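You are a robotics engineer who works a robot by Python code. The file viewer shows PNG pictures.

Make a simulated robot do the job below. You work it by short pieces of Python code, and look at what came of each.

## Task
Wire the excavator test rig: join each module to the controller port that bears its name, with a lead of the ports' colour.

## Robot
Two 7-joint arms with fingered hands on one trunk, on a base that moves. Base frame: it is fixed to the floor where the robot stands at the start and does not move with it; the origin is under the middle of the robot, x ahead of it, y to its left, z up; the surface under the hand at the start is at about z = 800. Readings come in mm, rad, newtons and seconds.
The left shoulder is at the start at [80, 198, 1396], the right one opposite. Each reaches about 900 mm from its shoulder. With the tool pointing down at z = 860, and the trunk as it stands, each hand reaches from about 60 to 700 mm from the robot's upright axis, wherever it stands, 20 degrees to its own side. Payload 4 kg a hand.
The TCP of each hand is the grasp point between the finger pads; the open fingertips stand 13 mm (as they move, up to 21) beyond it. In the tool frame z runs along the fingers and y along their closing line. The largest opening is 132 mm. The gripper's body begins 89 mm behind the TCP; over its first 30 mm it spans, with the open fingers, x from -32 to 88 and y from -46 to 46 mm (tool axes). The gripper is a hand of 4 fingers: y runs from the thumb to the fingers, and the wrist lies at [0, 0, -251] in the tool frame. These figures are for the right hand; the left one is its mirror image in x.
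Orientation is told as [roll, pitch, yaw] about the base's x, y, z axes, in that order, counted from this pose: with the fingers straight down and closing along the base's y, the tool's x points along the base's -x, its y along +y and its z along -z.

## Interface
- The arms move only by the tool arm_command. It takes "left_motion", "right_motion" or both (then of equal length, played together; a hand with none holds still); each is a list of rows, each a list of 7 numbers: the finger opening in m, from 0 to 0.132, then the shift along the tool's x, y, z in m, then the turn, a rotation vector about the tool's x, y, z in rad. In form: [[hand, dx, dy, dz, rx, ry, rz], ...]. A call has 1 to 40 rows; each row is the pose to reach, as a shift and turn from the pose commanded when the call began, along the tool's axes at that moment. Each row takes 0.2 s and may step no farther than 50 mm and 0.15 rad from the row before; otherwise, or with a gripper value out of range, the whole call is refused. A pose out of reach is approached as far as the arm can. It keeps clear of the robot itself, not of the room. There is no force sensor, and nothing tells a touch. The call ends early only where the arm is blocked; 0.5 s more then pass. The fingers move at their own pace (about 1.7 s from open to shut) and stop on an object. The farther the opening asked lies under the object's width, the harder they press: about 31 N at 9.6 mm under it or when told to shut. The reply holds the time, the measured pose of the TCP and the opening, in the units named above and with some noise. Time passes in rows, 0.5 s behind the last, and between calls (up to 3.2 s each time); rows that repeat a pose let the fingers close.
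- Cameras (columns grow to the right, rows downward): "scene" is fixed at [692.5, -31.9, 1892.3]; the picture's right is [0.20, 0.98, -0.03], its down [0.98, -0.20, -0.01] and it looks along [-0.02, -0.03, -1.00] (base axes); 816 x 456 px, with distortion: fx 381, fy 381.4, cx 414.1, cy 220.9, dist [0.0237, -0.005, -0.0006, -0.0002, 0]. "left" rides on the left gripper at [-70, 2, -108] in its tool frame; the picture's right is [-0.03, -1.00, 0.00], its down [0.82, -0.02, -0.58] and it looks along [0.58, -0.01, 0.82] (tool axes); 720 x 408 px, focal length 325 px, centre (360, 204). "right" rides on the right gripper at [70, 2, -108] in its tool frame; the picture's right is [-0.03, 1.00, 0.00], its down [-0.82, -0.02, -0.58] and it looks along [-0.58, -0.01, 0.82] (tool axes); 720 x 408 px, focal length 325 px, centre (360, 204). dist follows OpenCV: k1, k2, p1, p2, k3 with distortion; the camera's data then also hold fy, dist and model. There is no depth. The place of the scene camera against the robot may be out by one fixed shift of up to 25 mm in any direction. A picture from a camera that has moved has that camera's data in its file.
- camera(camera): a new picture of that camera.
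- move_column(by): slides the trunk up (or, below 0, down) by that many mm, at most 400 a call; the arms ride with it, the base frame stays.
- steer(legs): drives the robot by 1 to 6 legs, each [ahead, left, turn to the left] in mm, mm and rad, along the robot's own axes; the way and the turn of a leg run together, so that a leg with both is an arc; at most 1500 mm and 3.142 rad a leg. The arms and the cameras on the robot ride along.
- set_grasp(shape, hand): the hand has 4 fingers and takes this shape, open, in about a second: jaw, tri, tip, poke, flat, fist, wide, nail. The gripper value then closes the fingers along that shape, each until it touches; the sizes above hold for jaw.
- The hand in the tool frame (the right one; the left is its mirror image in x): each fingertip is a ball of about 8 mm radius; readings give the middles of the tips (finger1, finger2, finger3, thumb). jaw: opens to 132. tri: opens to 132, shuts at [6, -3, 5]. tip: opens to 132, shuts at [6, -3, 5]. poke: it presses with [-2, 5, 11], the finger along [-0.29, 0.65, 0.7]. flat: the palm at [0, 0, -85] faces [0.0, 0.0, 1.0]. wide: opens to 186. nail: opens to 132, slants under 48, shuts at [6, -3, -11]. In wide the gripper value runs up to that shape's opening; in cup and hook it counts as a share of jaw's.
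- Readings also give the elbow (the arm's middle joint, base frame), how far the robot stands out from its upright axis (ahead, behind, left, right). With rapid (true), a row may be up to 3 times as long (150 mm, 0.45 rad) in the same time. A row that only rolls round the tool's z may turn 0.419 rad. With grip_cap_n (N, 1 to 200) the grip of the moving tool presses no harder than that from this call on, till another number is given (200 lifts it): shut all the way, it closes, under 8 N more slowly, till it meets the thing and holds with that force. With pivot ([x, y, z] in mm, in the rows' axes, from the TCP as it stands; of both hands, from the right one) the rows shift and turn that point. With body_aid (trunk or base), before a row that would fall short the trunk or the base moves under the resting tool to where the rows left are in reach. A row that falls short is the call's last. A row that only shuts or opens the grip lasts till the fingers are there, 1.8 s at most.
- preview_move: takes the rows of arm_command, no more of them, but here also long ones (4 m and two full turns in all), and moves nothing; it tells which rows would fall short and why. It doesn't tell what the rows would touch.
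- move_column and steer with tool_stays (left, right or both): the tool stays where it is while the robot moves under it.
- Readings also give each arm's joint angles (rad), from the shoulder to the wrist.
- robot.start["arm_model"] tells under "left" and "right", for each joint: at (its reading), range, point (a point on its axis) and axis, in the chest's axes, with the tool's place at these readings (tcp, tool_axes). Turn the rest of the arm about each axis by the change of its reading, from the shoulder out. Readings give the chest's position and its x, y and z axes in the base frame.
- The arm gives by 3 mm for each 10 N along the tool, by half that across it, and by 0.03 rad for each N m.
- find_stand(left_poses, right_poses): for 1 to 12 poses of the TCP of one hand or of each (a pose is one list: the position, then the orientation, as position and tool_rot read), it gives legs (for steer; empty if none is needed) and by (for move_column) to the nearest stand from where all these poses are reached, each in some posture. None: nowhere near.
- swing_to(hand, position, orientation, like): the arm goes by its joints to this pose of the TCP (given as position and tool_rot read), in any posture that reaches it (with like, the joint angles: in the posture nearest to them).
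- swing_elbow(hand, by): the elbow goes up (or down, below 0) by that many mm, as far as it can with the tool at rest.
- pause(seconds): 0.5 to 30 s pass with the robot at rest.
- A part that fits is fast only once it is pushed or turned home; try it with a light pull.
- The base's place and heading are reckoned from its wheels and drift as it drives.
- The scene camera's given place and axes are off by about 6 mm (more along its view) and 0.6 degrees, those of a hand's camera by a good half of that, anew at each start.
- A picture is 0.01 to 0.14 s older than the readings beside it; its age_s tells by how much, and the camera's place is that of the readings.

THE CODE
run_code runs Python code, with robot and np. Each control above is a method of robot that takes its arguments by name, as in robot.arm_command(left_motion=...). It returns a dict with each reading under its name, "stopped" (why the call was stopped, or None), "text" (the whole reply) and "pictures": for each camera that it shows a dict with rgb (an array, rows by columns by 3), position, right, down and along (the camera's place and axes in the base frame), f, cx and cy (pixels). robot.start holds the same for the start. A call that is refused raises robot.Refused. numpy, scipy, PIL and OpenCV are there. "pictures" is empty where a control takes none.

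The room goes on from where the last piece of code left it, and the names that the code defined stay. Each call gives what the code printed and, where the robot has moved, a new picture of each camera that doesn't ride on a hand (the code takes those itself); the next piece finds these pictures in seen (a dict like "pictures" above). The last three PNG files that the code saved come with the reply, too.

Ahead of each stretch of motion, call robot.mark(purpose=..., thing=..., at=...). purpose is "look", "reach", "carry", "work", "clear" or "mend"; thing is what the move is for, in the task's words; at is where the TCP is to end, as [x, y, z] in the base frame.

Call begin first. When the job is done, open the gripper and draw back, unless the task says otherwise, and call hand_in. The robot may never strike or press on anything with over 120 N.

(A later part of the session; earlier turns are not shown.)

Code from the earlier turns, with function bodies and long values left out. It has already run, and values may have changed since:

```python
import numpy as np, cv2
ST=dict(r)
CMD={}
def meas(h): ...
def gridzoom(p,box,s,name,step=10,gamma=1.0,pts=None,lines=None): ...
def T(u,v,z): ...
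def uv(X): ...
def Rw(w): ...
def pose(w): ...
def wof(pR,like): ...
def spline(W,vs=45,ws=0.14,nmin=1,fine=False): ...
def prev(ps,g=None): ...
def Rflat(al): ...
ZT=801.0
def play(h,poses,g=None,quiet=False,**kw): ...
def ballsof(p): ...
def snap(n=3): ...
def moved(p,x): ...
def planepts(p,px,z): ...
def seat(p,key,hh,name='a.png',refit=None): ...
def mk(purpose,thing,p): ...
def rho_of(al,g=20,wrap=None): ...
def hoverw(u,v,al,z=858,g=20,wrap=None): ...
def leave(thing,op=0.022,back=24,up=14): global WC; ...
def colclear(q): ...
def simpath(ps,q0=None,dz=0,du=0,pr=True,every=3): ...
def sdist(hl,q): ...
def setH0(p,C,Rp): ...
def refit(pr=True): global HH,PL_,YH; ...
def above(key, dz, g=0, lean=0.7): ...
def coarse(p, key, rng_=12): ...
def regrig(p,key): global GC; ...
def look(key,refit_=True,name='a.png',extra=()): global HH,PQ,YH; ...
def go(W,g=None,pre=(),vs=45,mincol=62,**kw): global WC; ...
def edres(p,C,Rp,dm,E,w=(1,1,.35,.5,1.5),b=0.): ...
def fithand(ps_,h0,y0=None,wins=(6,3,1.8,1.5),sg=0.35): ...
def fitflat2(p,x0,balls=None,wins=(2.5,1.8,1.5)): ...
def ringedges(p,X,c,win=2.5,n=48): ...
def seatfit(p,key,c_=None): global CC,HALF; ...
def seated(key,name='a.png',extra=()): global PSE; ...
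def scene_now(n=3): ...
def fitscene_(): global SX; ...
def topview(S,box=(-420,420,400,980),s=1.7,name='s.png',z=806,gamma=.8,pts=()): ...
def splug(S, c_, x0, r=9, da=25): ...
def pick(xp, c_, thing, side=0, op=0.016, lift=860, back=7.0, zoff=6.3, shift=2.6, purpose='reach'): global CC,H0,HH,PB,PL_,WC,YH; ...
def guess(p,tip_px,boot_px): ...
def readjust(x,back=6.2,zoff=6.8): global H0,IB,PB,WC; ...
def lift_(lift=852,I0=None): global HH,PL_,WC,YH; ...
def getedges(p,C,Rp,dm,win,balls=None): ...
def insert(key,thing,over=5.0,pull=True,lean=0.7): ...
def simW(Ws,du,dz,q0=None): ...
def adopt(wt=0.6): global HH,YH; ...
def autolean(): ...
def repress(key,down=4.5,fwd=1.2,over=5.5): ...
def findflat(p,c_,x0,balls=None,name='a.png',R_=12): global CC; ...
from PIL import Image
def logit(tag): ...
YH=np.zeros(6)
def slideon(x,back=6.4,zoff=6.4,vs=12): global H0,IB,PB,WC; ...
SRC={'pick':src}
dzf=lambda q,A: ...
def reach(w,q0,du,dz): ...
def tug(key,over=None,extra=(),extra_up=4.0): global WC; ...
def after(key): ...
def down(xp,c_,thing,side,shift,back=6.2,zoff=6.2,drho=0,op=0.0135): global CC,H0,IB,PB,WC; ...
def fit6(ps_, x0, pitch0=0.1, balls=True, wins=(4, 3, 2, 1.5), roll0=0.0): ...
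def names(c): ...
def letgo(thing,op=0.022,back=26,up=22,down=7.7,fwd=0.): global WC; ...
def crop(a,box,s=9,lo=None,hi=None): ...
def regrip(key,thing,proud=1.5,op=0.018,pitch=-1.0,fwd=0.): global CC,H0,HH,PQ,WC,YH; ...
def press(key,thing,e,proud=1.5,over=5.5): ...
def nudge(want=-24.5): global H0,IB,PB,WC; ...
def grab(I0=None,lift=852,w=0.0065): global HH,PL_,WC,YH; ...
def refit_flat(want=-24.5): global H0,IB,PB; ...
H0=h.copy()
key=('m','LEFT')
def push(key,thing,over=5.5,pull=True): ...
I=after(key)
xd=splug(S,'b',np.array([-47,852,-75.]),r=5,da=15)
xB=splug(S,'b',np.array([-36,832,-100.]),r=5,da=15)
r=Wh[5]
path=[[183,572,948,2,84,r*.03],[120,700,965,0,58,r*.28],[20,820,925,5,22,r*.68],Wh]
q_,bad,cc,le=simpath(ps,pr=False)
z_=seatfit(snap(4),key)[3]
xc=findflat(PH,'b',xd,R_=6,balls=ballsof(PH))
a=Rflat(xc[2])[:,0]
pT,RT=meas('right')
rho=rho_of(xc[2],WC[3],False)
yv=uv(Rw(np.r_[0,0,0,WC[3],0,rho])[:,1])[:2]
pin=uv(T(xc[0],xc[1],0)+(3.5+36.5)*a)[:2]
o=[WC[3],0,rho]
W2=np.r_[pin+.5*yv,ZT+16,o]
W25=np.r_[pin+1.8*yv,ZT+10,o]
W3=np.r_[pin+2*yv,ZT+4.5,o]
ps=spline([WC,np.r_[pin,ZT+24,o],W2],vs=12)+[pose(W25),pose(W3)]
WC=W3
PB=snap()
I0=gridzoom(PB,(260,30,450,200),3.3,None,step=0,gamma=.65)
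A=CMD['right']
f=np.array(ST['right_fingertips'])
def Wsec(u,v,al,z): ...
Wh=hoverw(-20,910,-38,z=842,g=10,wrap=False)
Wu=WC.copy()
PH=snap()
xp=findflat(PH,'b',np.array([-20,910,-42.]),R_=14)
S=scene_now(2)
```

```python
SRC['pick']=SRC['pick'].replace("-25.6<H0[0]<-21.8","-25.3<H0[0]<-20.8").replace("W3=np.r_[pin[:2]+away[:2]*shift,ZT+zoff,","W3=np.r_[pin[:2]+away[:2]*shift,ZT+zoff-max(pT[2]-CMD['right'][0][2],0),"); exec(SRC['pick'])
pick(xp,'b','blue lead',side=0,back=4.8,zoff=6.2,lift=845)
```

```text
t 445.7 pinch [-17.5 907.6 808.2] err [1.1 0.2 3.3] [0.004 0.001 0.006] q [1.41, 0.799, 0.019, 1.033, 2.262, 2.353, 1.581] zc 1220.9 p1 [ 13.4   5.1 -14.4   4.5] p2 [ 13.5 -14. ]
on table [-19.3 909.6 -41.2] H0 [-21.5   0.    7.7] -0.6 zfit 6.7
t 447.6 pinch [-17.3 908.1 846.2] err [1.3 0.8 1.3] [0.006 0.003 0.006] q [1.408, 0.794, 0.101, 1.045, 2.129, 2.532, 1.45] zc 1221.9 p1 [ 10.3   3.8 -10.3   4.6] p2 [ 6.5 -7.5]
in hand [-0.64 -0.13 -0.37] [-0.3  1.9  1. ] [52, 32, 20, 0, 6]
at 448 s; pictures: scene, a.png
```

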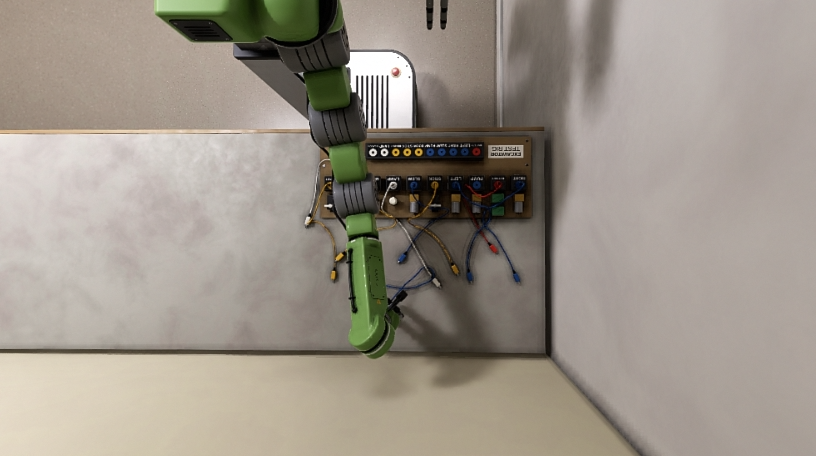

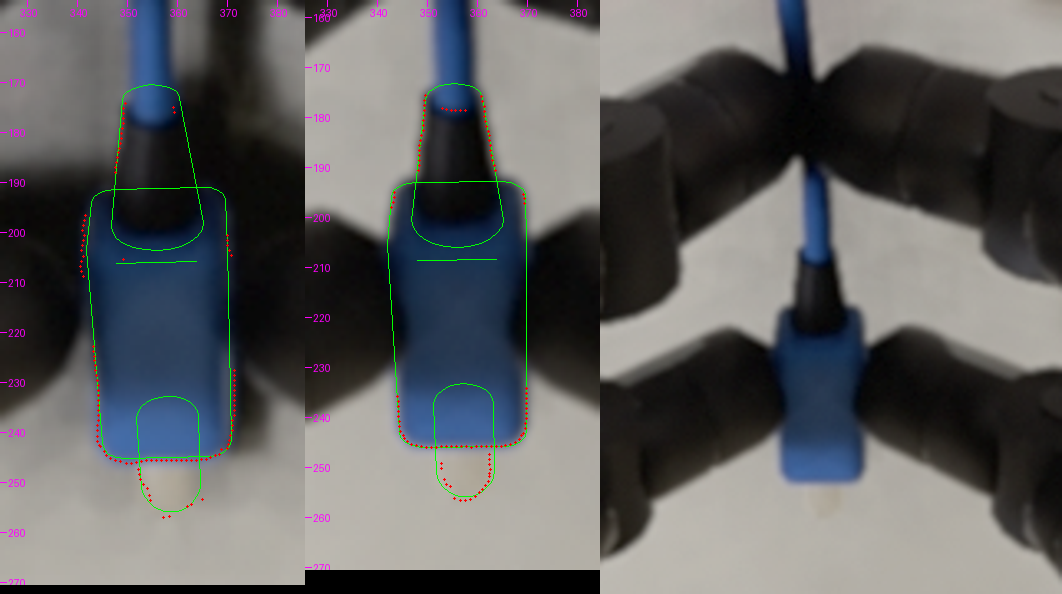

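```python
key=('m','PUMP'); print(WC)
p1=[[15,925,925,10,20,-205],[75,925,1040,10,52,-125],[135,890,1185,6,85,0]]
ps=spline([WC]+p1,vs=30); print(len(ps),simpath(ps,pr=False)[1:])
mk('carry','blue lead',pose(above(key,12,g=0,lean=0))[0]); go(p1,vs=30,mincol=55)
S=scene_now(1); topview(S,(-100,450,550,1020),1.8,'s.png'); p=snap(1); Image.fromarray(p['rgb']).save('h.png')
```

```text
[ -18.588  907.398  845.      10.       0.    -231.51 ]
32 (np.int64(0), np.float64(159.36520753982208), np.float64(965.5289313549188))
t 454.5 pinch [ 137.6  893.4 1187.5] err [2.7 3.4 2.5] [-0.008  0.    -0.002] q [0.977, 0.243, 0.628, 1.765, 2.204, 1.436, -1.738] zc 1220.4 p1 [ 10.3   3.8 -10.3   4.6] p2 [ 6.5 -8.7]
at 456 s; pictures: scene, s.png, h.png
```

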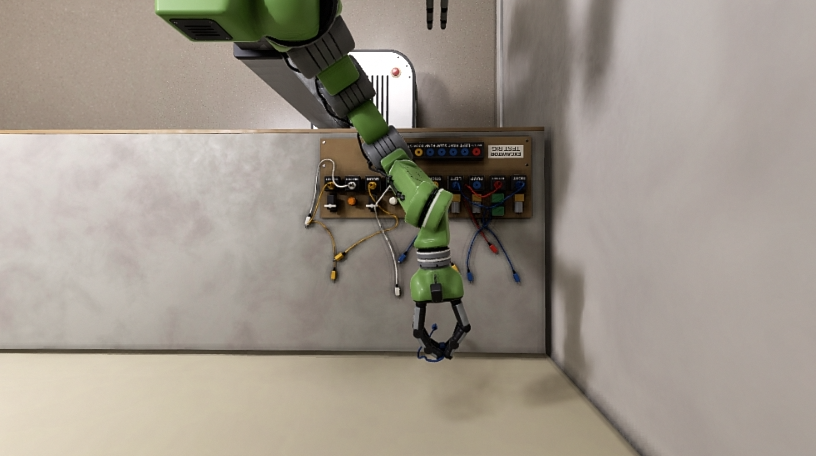

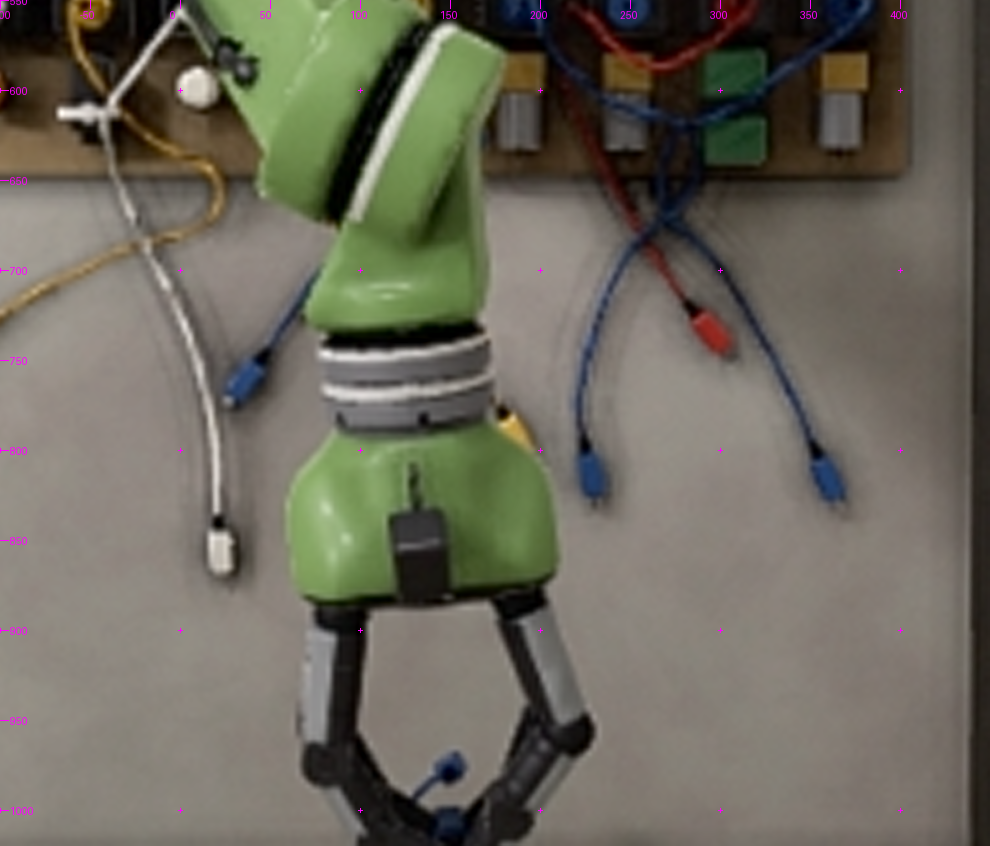

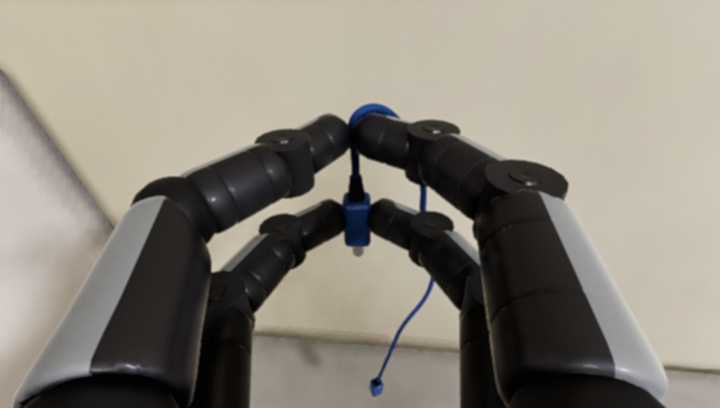

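```python
print(WC,key,ST['time_s'])
S=scene_now(2); topview(S,(-300,450,380,1030),1.6,'s.png')
p=snap(2); y,hh,E=fithand([p],H0,YH,wins=(2.5,1.8,1.5)); print(y[:3].round(2),np.degrees(y[3:]).round(1),hh[:3].round(1),np.degrees(hh[3:]).round(1),[len(e) for e in E])
Image.fromarray(p['rgb']).save('h.png')
```

```text
[ 135.  890. 1185.    6.   85.    0.] ('m', 'PUMP') 454.5
[-0.71 -0.12 -0.41] [-0.3  2.6  1. ] [-22.   -0.1   7.4] [-0.4  2.6  0.4] [53, 31, 23, 12, 6]
at 460 s; pictures: s.png, h.png
```

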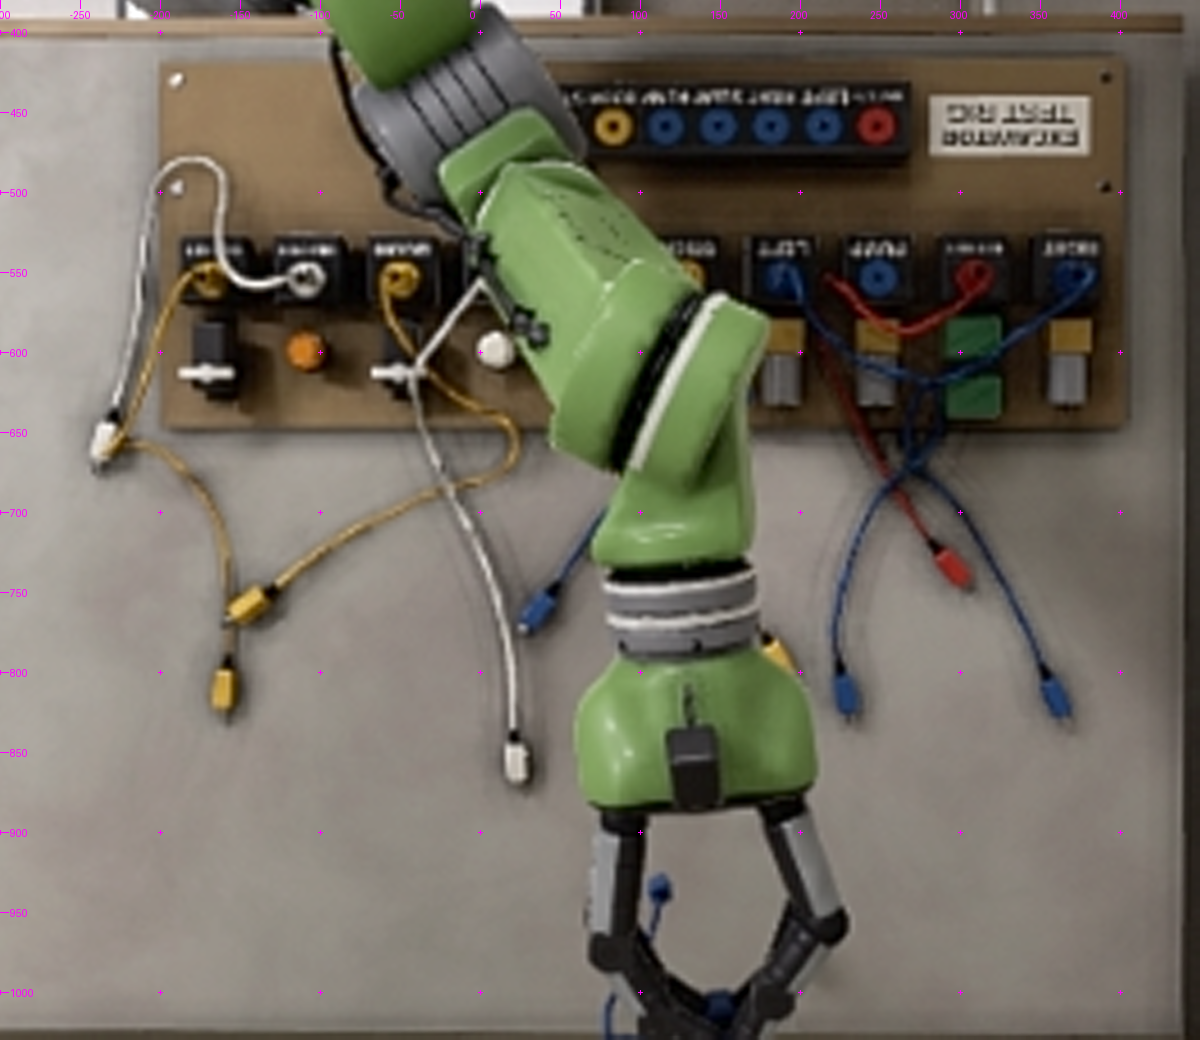

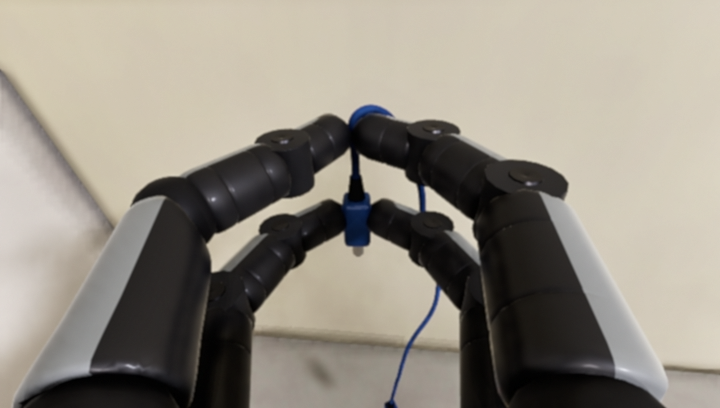

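```python
YH,HH=y,hh; Wa=above(key,12,g=-8,lean=autolean()); print(Wa)
W0=np.array([255,825,1172,4,85,0.]); W1=np.array([301,792,1135,3,85,0.]); W2=np.array([298,762,1085,2,85,0.])
pre=spline([WC,W0,W1,W2],vs=22); WC=W2
mk('carry','blue lead',pose(Wa)[0])
go([[274,660,1005,-3,84,0],[252,585,952,-7,85,0],[246,551,912,-8,Wa[4],0],Wa],pre=pre,vs=32,mincol=55)
look(key)
S=scene_now(4); topview(S,(-300,450,380,1030),1.6,'s.png')
```

```text
[245.664 553.729 869.04   -8.     87.412   0.   ]
t 466.9 pinch [248.3 554.9 870.8] err [2.7 1.2 1.8] [-0.004  0.    -0.003] q [-0.075, -0.023, 0.272, 1.44, 0.787, 2.243, -0.916] zc 1219.6 p1 [ 10.3   3.8 -10.3   4.6] p2 [ 6.5 -7.8]
pnp d [-0.03  0.4  -0.51] rot [0.    0.001 0.001] {'mSLEW': (38, np.float64(-0.03)), 'mPUMP': (48, np.float64(-0.15))} med 0.07
refit [-0.72 -0.17 -0.46] [0.1 2.  1.1] tip moves [-0.05 -0.11 -0.3 ]
tip-socket [ 2.57  1.54 13.24] axis [0.2 0. ]
at 467 s; pictures: scene, a.png, s.png
```

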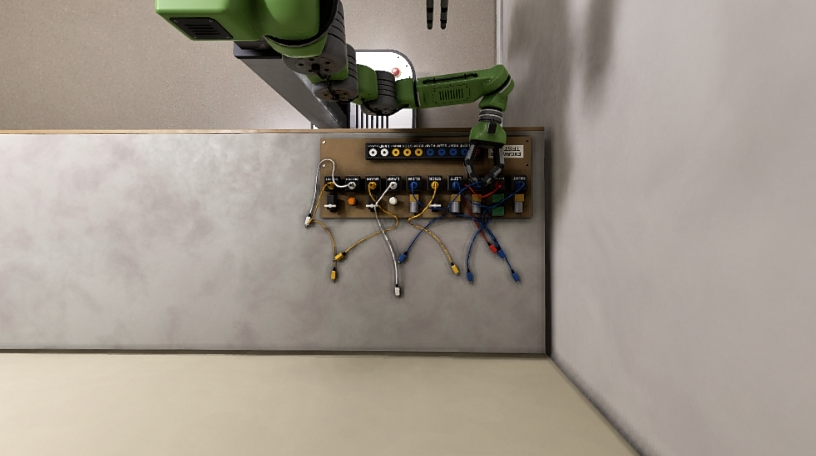

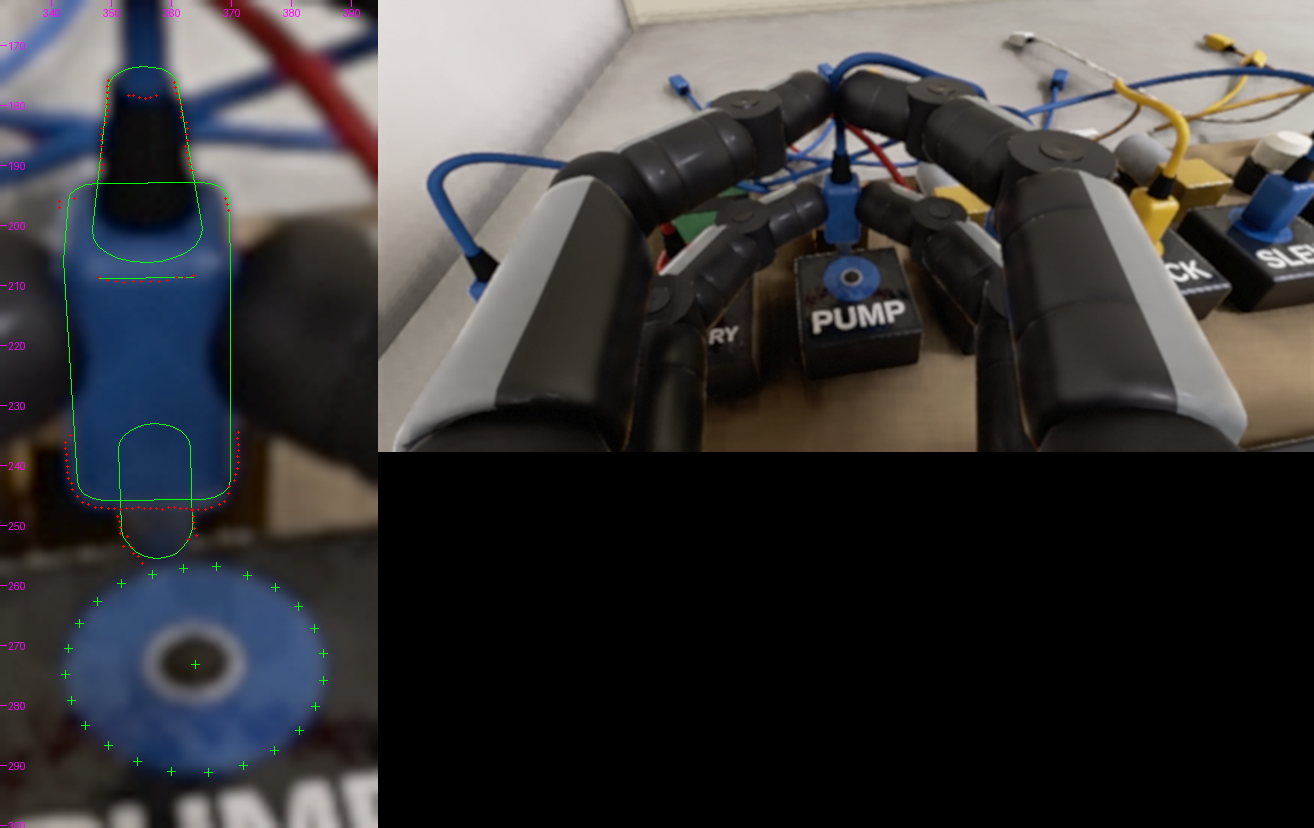

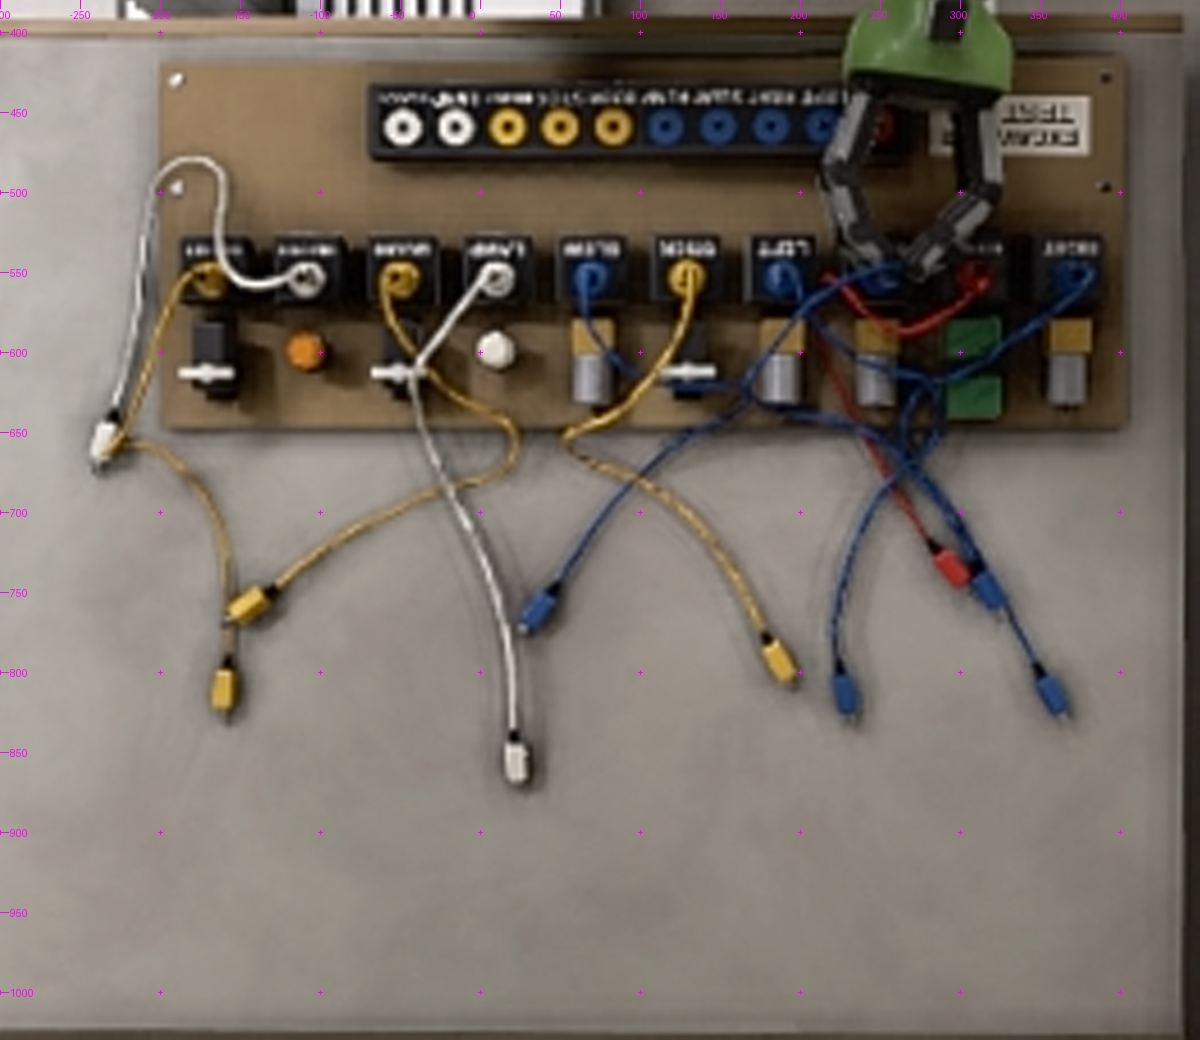

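```python
adopt(); Wa=above(key,12,g=-8,lean=autolean()); Wa[:2]+=[-2.3,-1.3]
p1=[[246,552,915,-8,87,0],[256,600,975,-6,86,0],[290,715,1105,0,85,0],[300,795,1140,2,85,0]]
mk('mend','blue lead',pose(Wa)[0]); go(p1,vs=30,mincol=55)
S=scene_now(1); topview(S,(100,520,550,1000),1.8,'s.png'); p=snap(1); Image.fromarray(p['rgb']).save('h.png')
```

```text
t 470.9 pinch [ 300.9  794.9 1139.1] err [ 1.  -0.1 -0.9] [-0.002 -0.    -0.006] q [0.496, 0.316, 0.576, 1.487, 1.581, 1.525, -1.351] zc 1220.3 p1 [ 10.3   3.8 -10.3   4.6] p2 [ 6.5 -8.5]
at 472 s; pictures: scene, s.png, h.png
```

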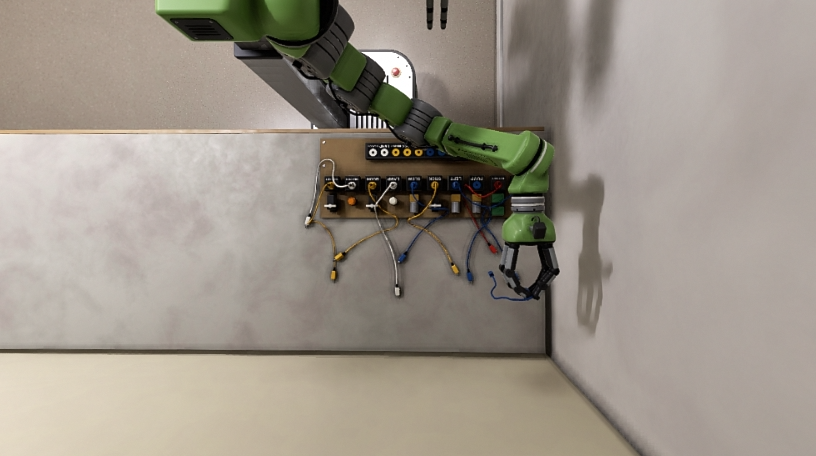

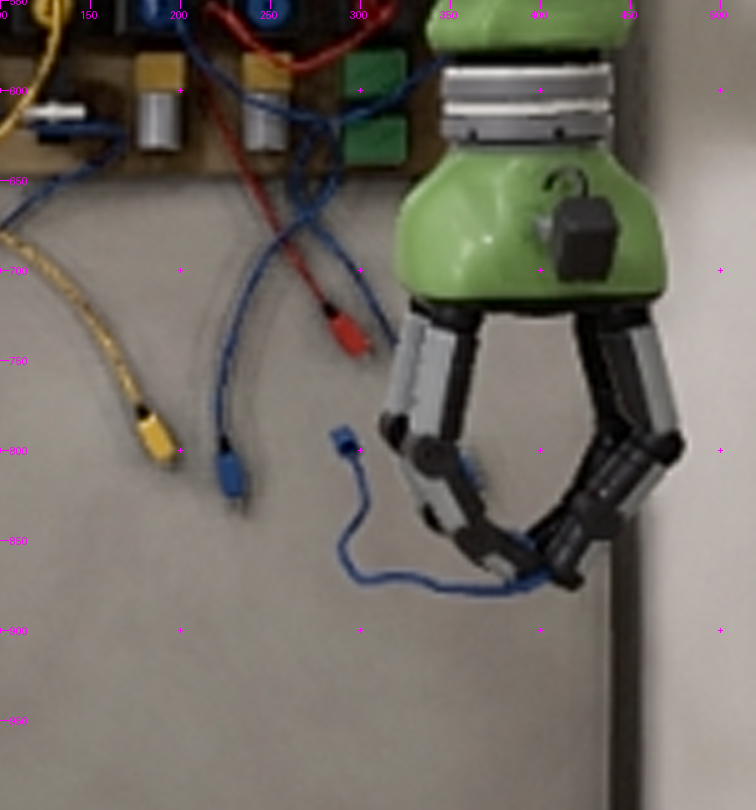

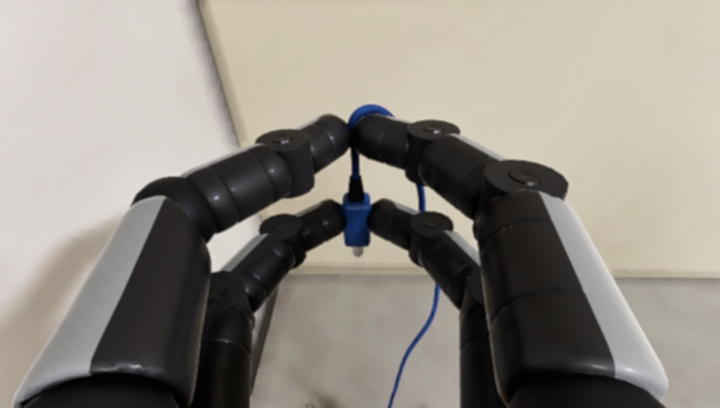

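```python
S=scene_now(1); topview(S,(100,520,650,1000),1.8,'s.png'); p=snap(1); Image.fromarray(p['rgb']).save('h.png')
```

```text
at 473 s; pictures: s.png, h.png
```

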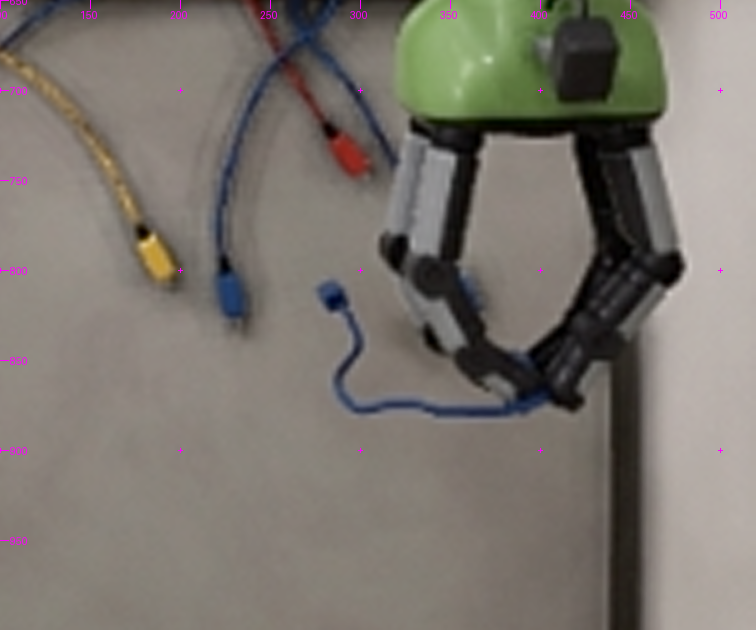

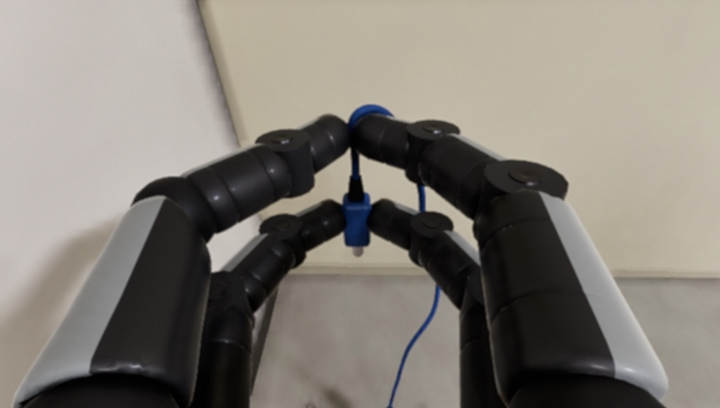

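```python
W1=np.array([314,835,1130,2,85,0.]); W2=np.array([314,833,1088,2,85,0.]); W3=np.array([306,780,1050,1,85,0.])
pre=spline([WC,W1,W2,W3],vs=15); WC=W3
go([[278,665,992,-3,84,0],[251,585,952,-7,85,0],[244,551,912,-8,Wa[4],0],Wa],pre=pre,vs=32,mincol=55)
look(key)
S=scene_now(4); topview(S,(50,450,450,950),2.2,'s.png')
```

```text
t 478.9 pinch [243.4 554.  871. ] err [0.2 1.6 2. ] [-0.005 -0.004 -0.002] q [-0.077, -0.058, 0.332, 1.421, 0.775, 2.253, -0.929] zc 1217.4 p1 [ 10.3   3.8 -10.3   4.6] p2 [ 6.5 -8.5]
pnp d [1.58 0.33 0.79] rot [ 0.001  0.    -0.001] {'mSLEW': (38, np.float64(-0.04)), 'mPUMP': (48, np.float64(-0.13))} med 0.09
refit [-0.91 -0.44 -0.55] [-0.4  0.9  1.6] tip moves [-0.27 -0.45 -0.65]
tip-socket [-0.58  0.46 14.73] axis [ 0.4 -0.2]
at 479 s; pictures: scene, a.png, s.png
```

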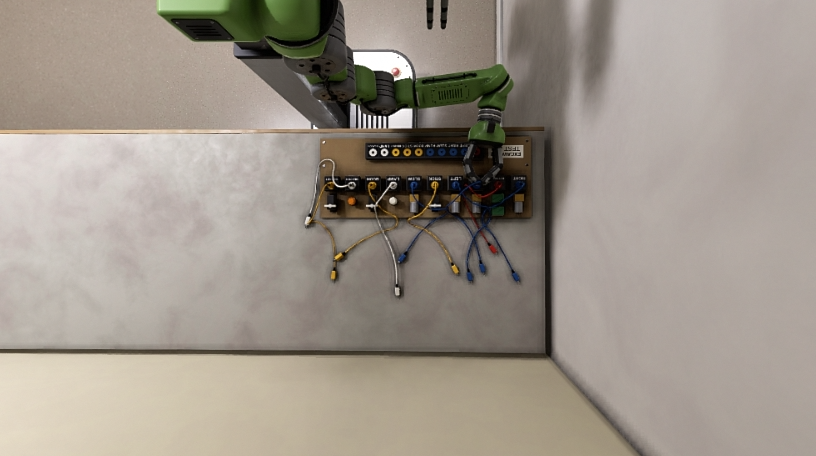

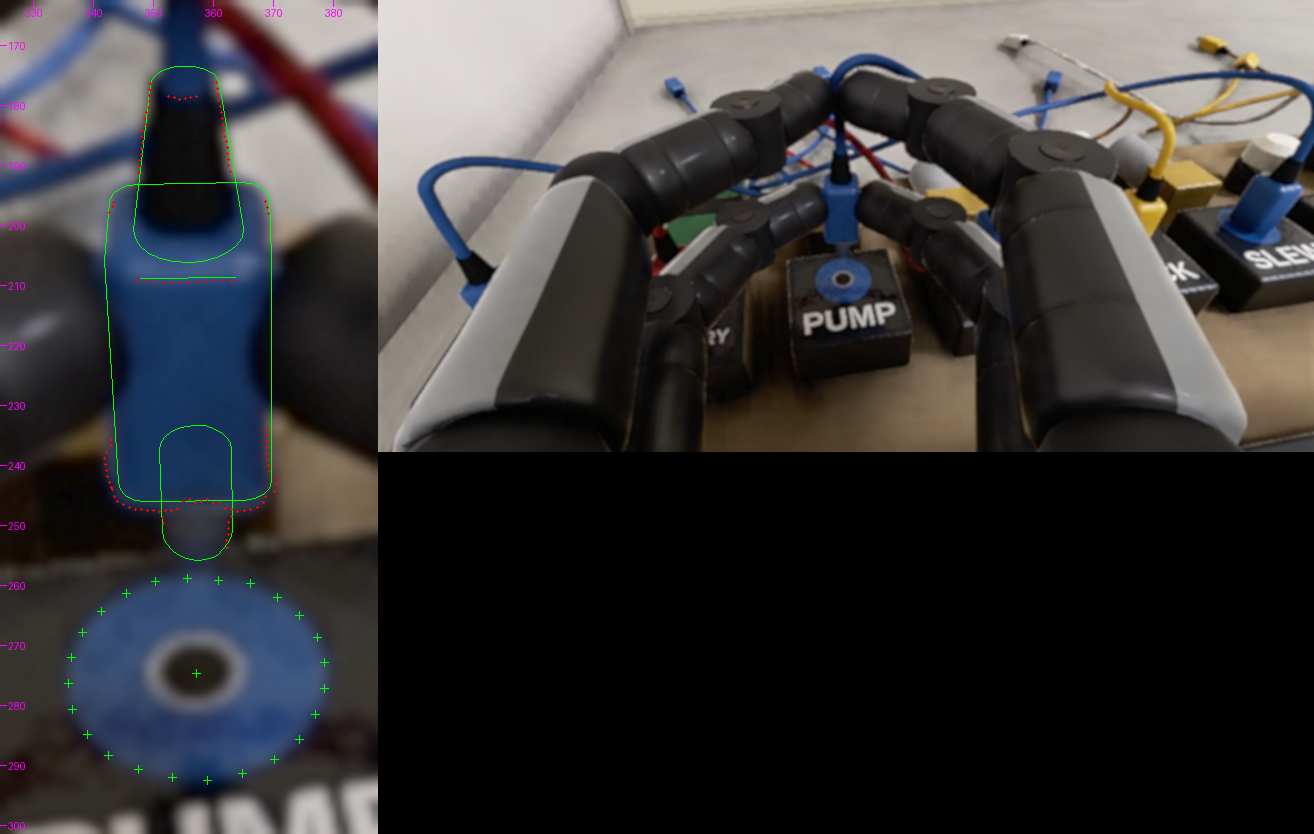

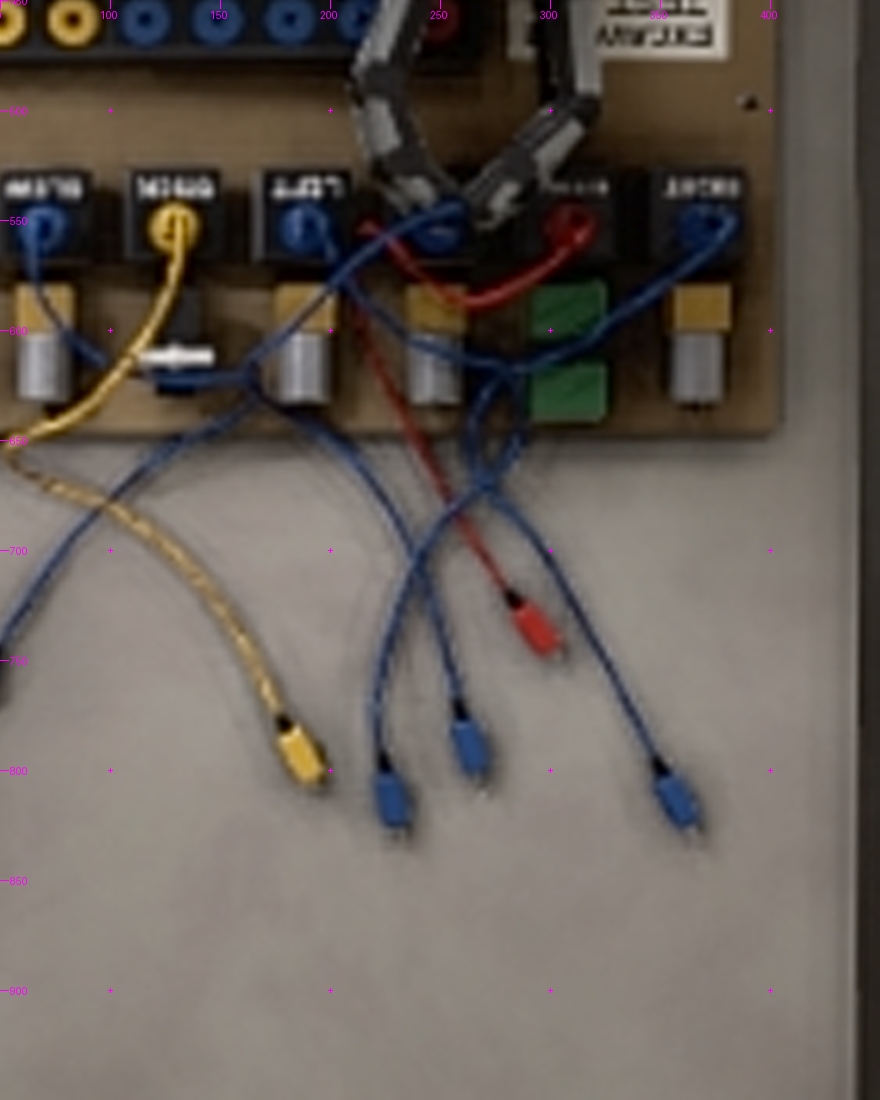

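```python
adopt(0.5); print(autolean()); insert(key,'blue plug in PUMP module',over=6.0,lean=autolean())
```

```text
0.0
t 479.7 pinch [247.3 553.7 859.1] err [3.6 1.9 2.2] [-0.007 -0.002 -0.   ] q [-0.079, -0.033, 0.304, 1.37, 0.77, 2.255, -0.892] zc 1217.4 p1 [ 10.3   3.8 -10.3   4.6] p2 [ 6.5 -8.5]
pnp d [ 0.1   0.03 -0.07] rot [ 0.001  0.    -0.   ] {'mSLEW': (39, np.float64(-0.03)), 'mPUMP': (40, np.float64(-0.14))} med 0.05
tip-socket [1.96 0.   1.86] axis [0.1 0.1]
t 481.7 pinch [244.7 553.8 846.4] err [2.9 1.7 6.5] [-0.003  0.007  0.001] q [-0.077, -0.035, 0.29, 1.358, 0.796, 2.243, -0.852] zc 1217.9 p1 [  9.5   3.  -10.6   4.6] p2 [ 1.9 -4.9]
hand: tip if no slip [ 0.  -0.3 -9.3]  boot -0.53 front 0.70 rings 3
t 482.9 pinch [244.5 552.8 848.7] err [ 2.8  1.  -0.6] [-0.004 -0.006 -0.008] q [-0.08, -0.049, 0.304, 1.377, 0.798, 2.251, -0.881] zc 1218.5 p1 [  9.5   4.5 -12.9   5.1] p2 [ 3.3 -6.7]
hand: tip if no slip [-1.23 -0.89 -7.78]  boot 1.03 front 1.10 rings 4
push gave 5.9, pull gives -2.0
at 483 s; pictures: scene, a.png
```

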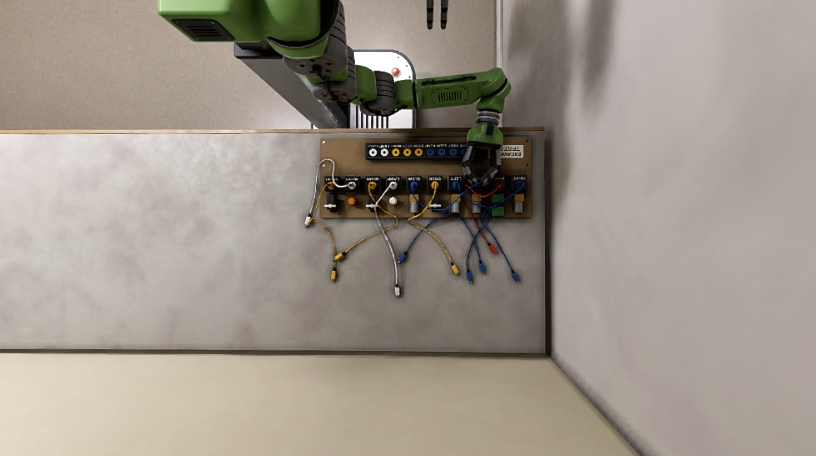

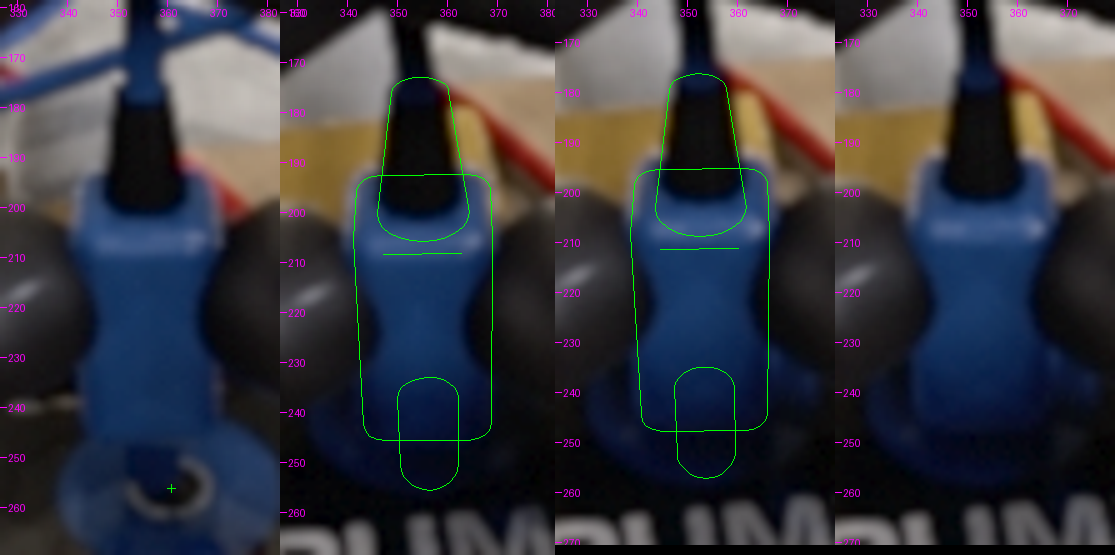

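```python
letgo('blue plug in PUMP module',fwd=0,down=9); I=after(key); I.save('b.png')
S=scene_now(10); topview(S,(-280,430,400,900),1.9,'s.png')
p=snap(6); Image.fromarray(p['rgb']).resize((1440,816),Image.LANCZOS).save('h.png')
```

```text
t 485.4 pinch [246.6 527.4 865.6] err [1.2 1.2 0.1] [ 0.     0.001 -0.005] q [-0.143, -0.051, 0.347, 1.4, 0.724, 2.363, -1.011] zc 1218.3 p1 [ 18.6   5.1 -18.2   5.3] p2 [ 19.1 -18.6]
free plug: boot -0.02 front -2.25
at 485 s; pictures: scene, b.png, s.png, h.png
```

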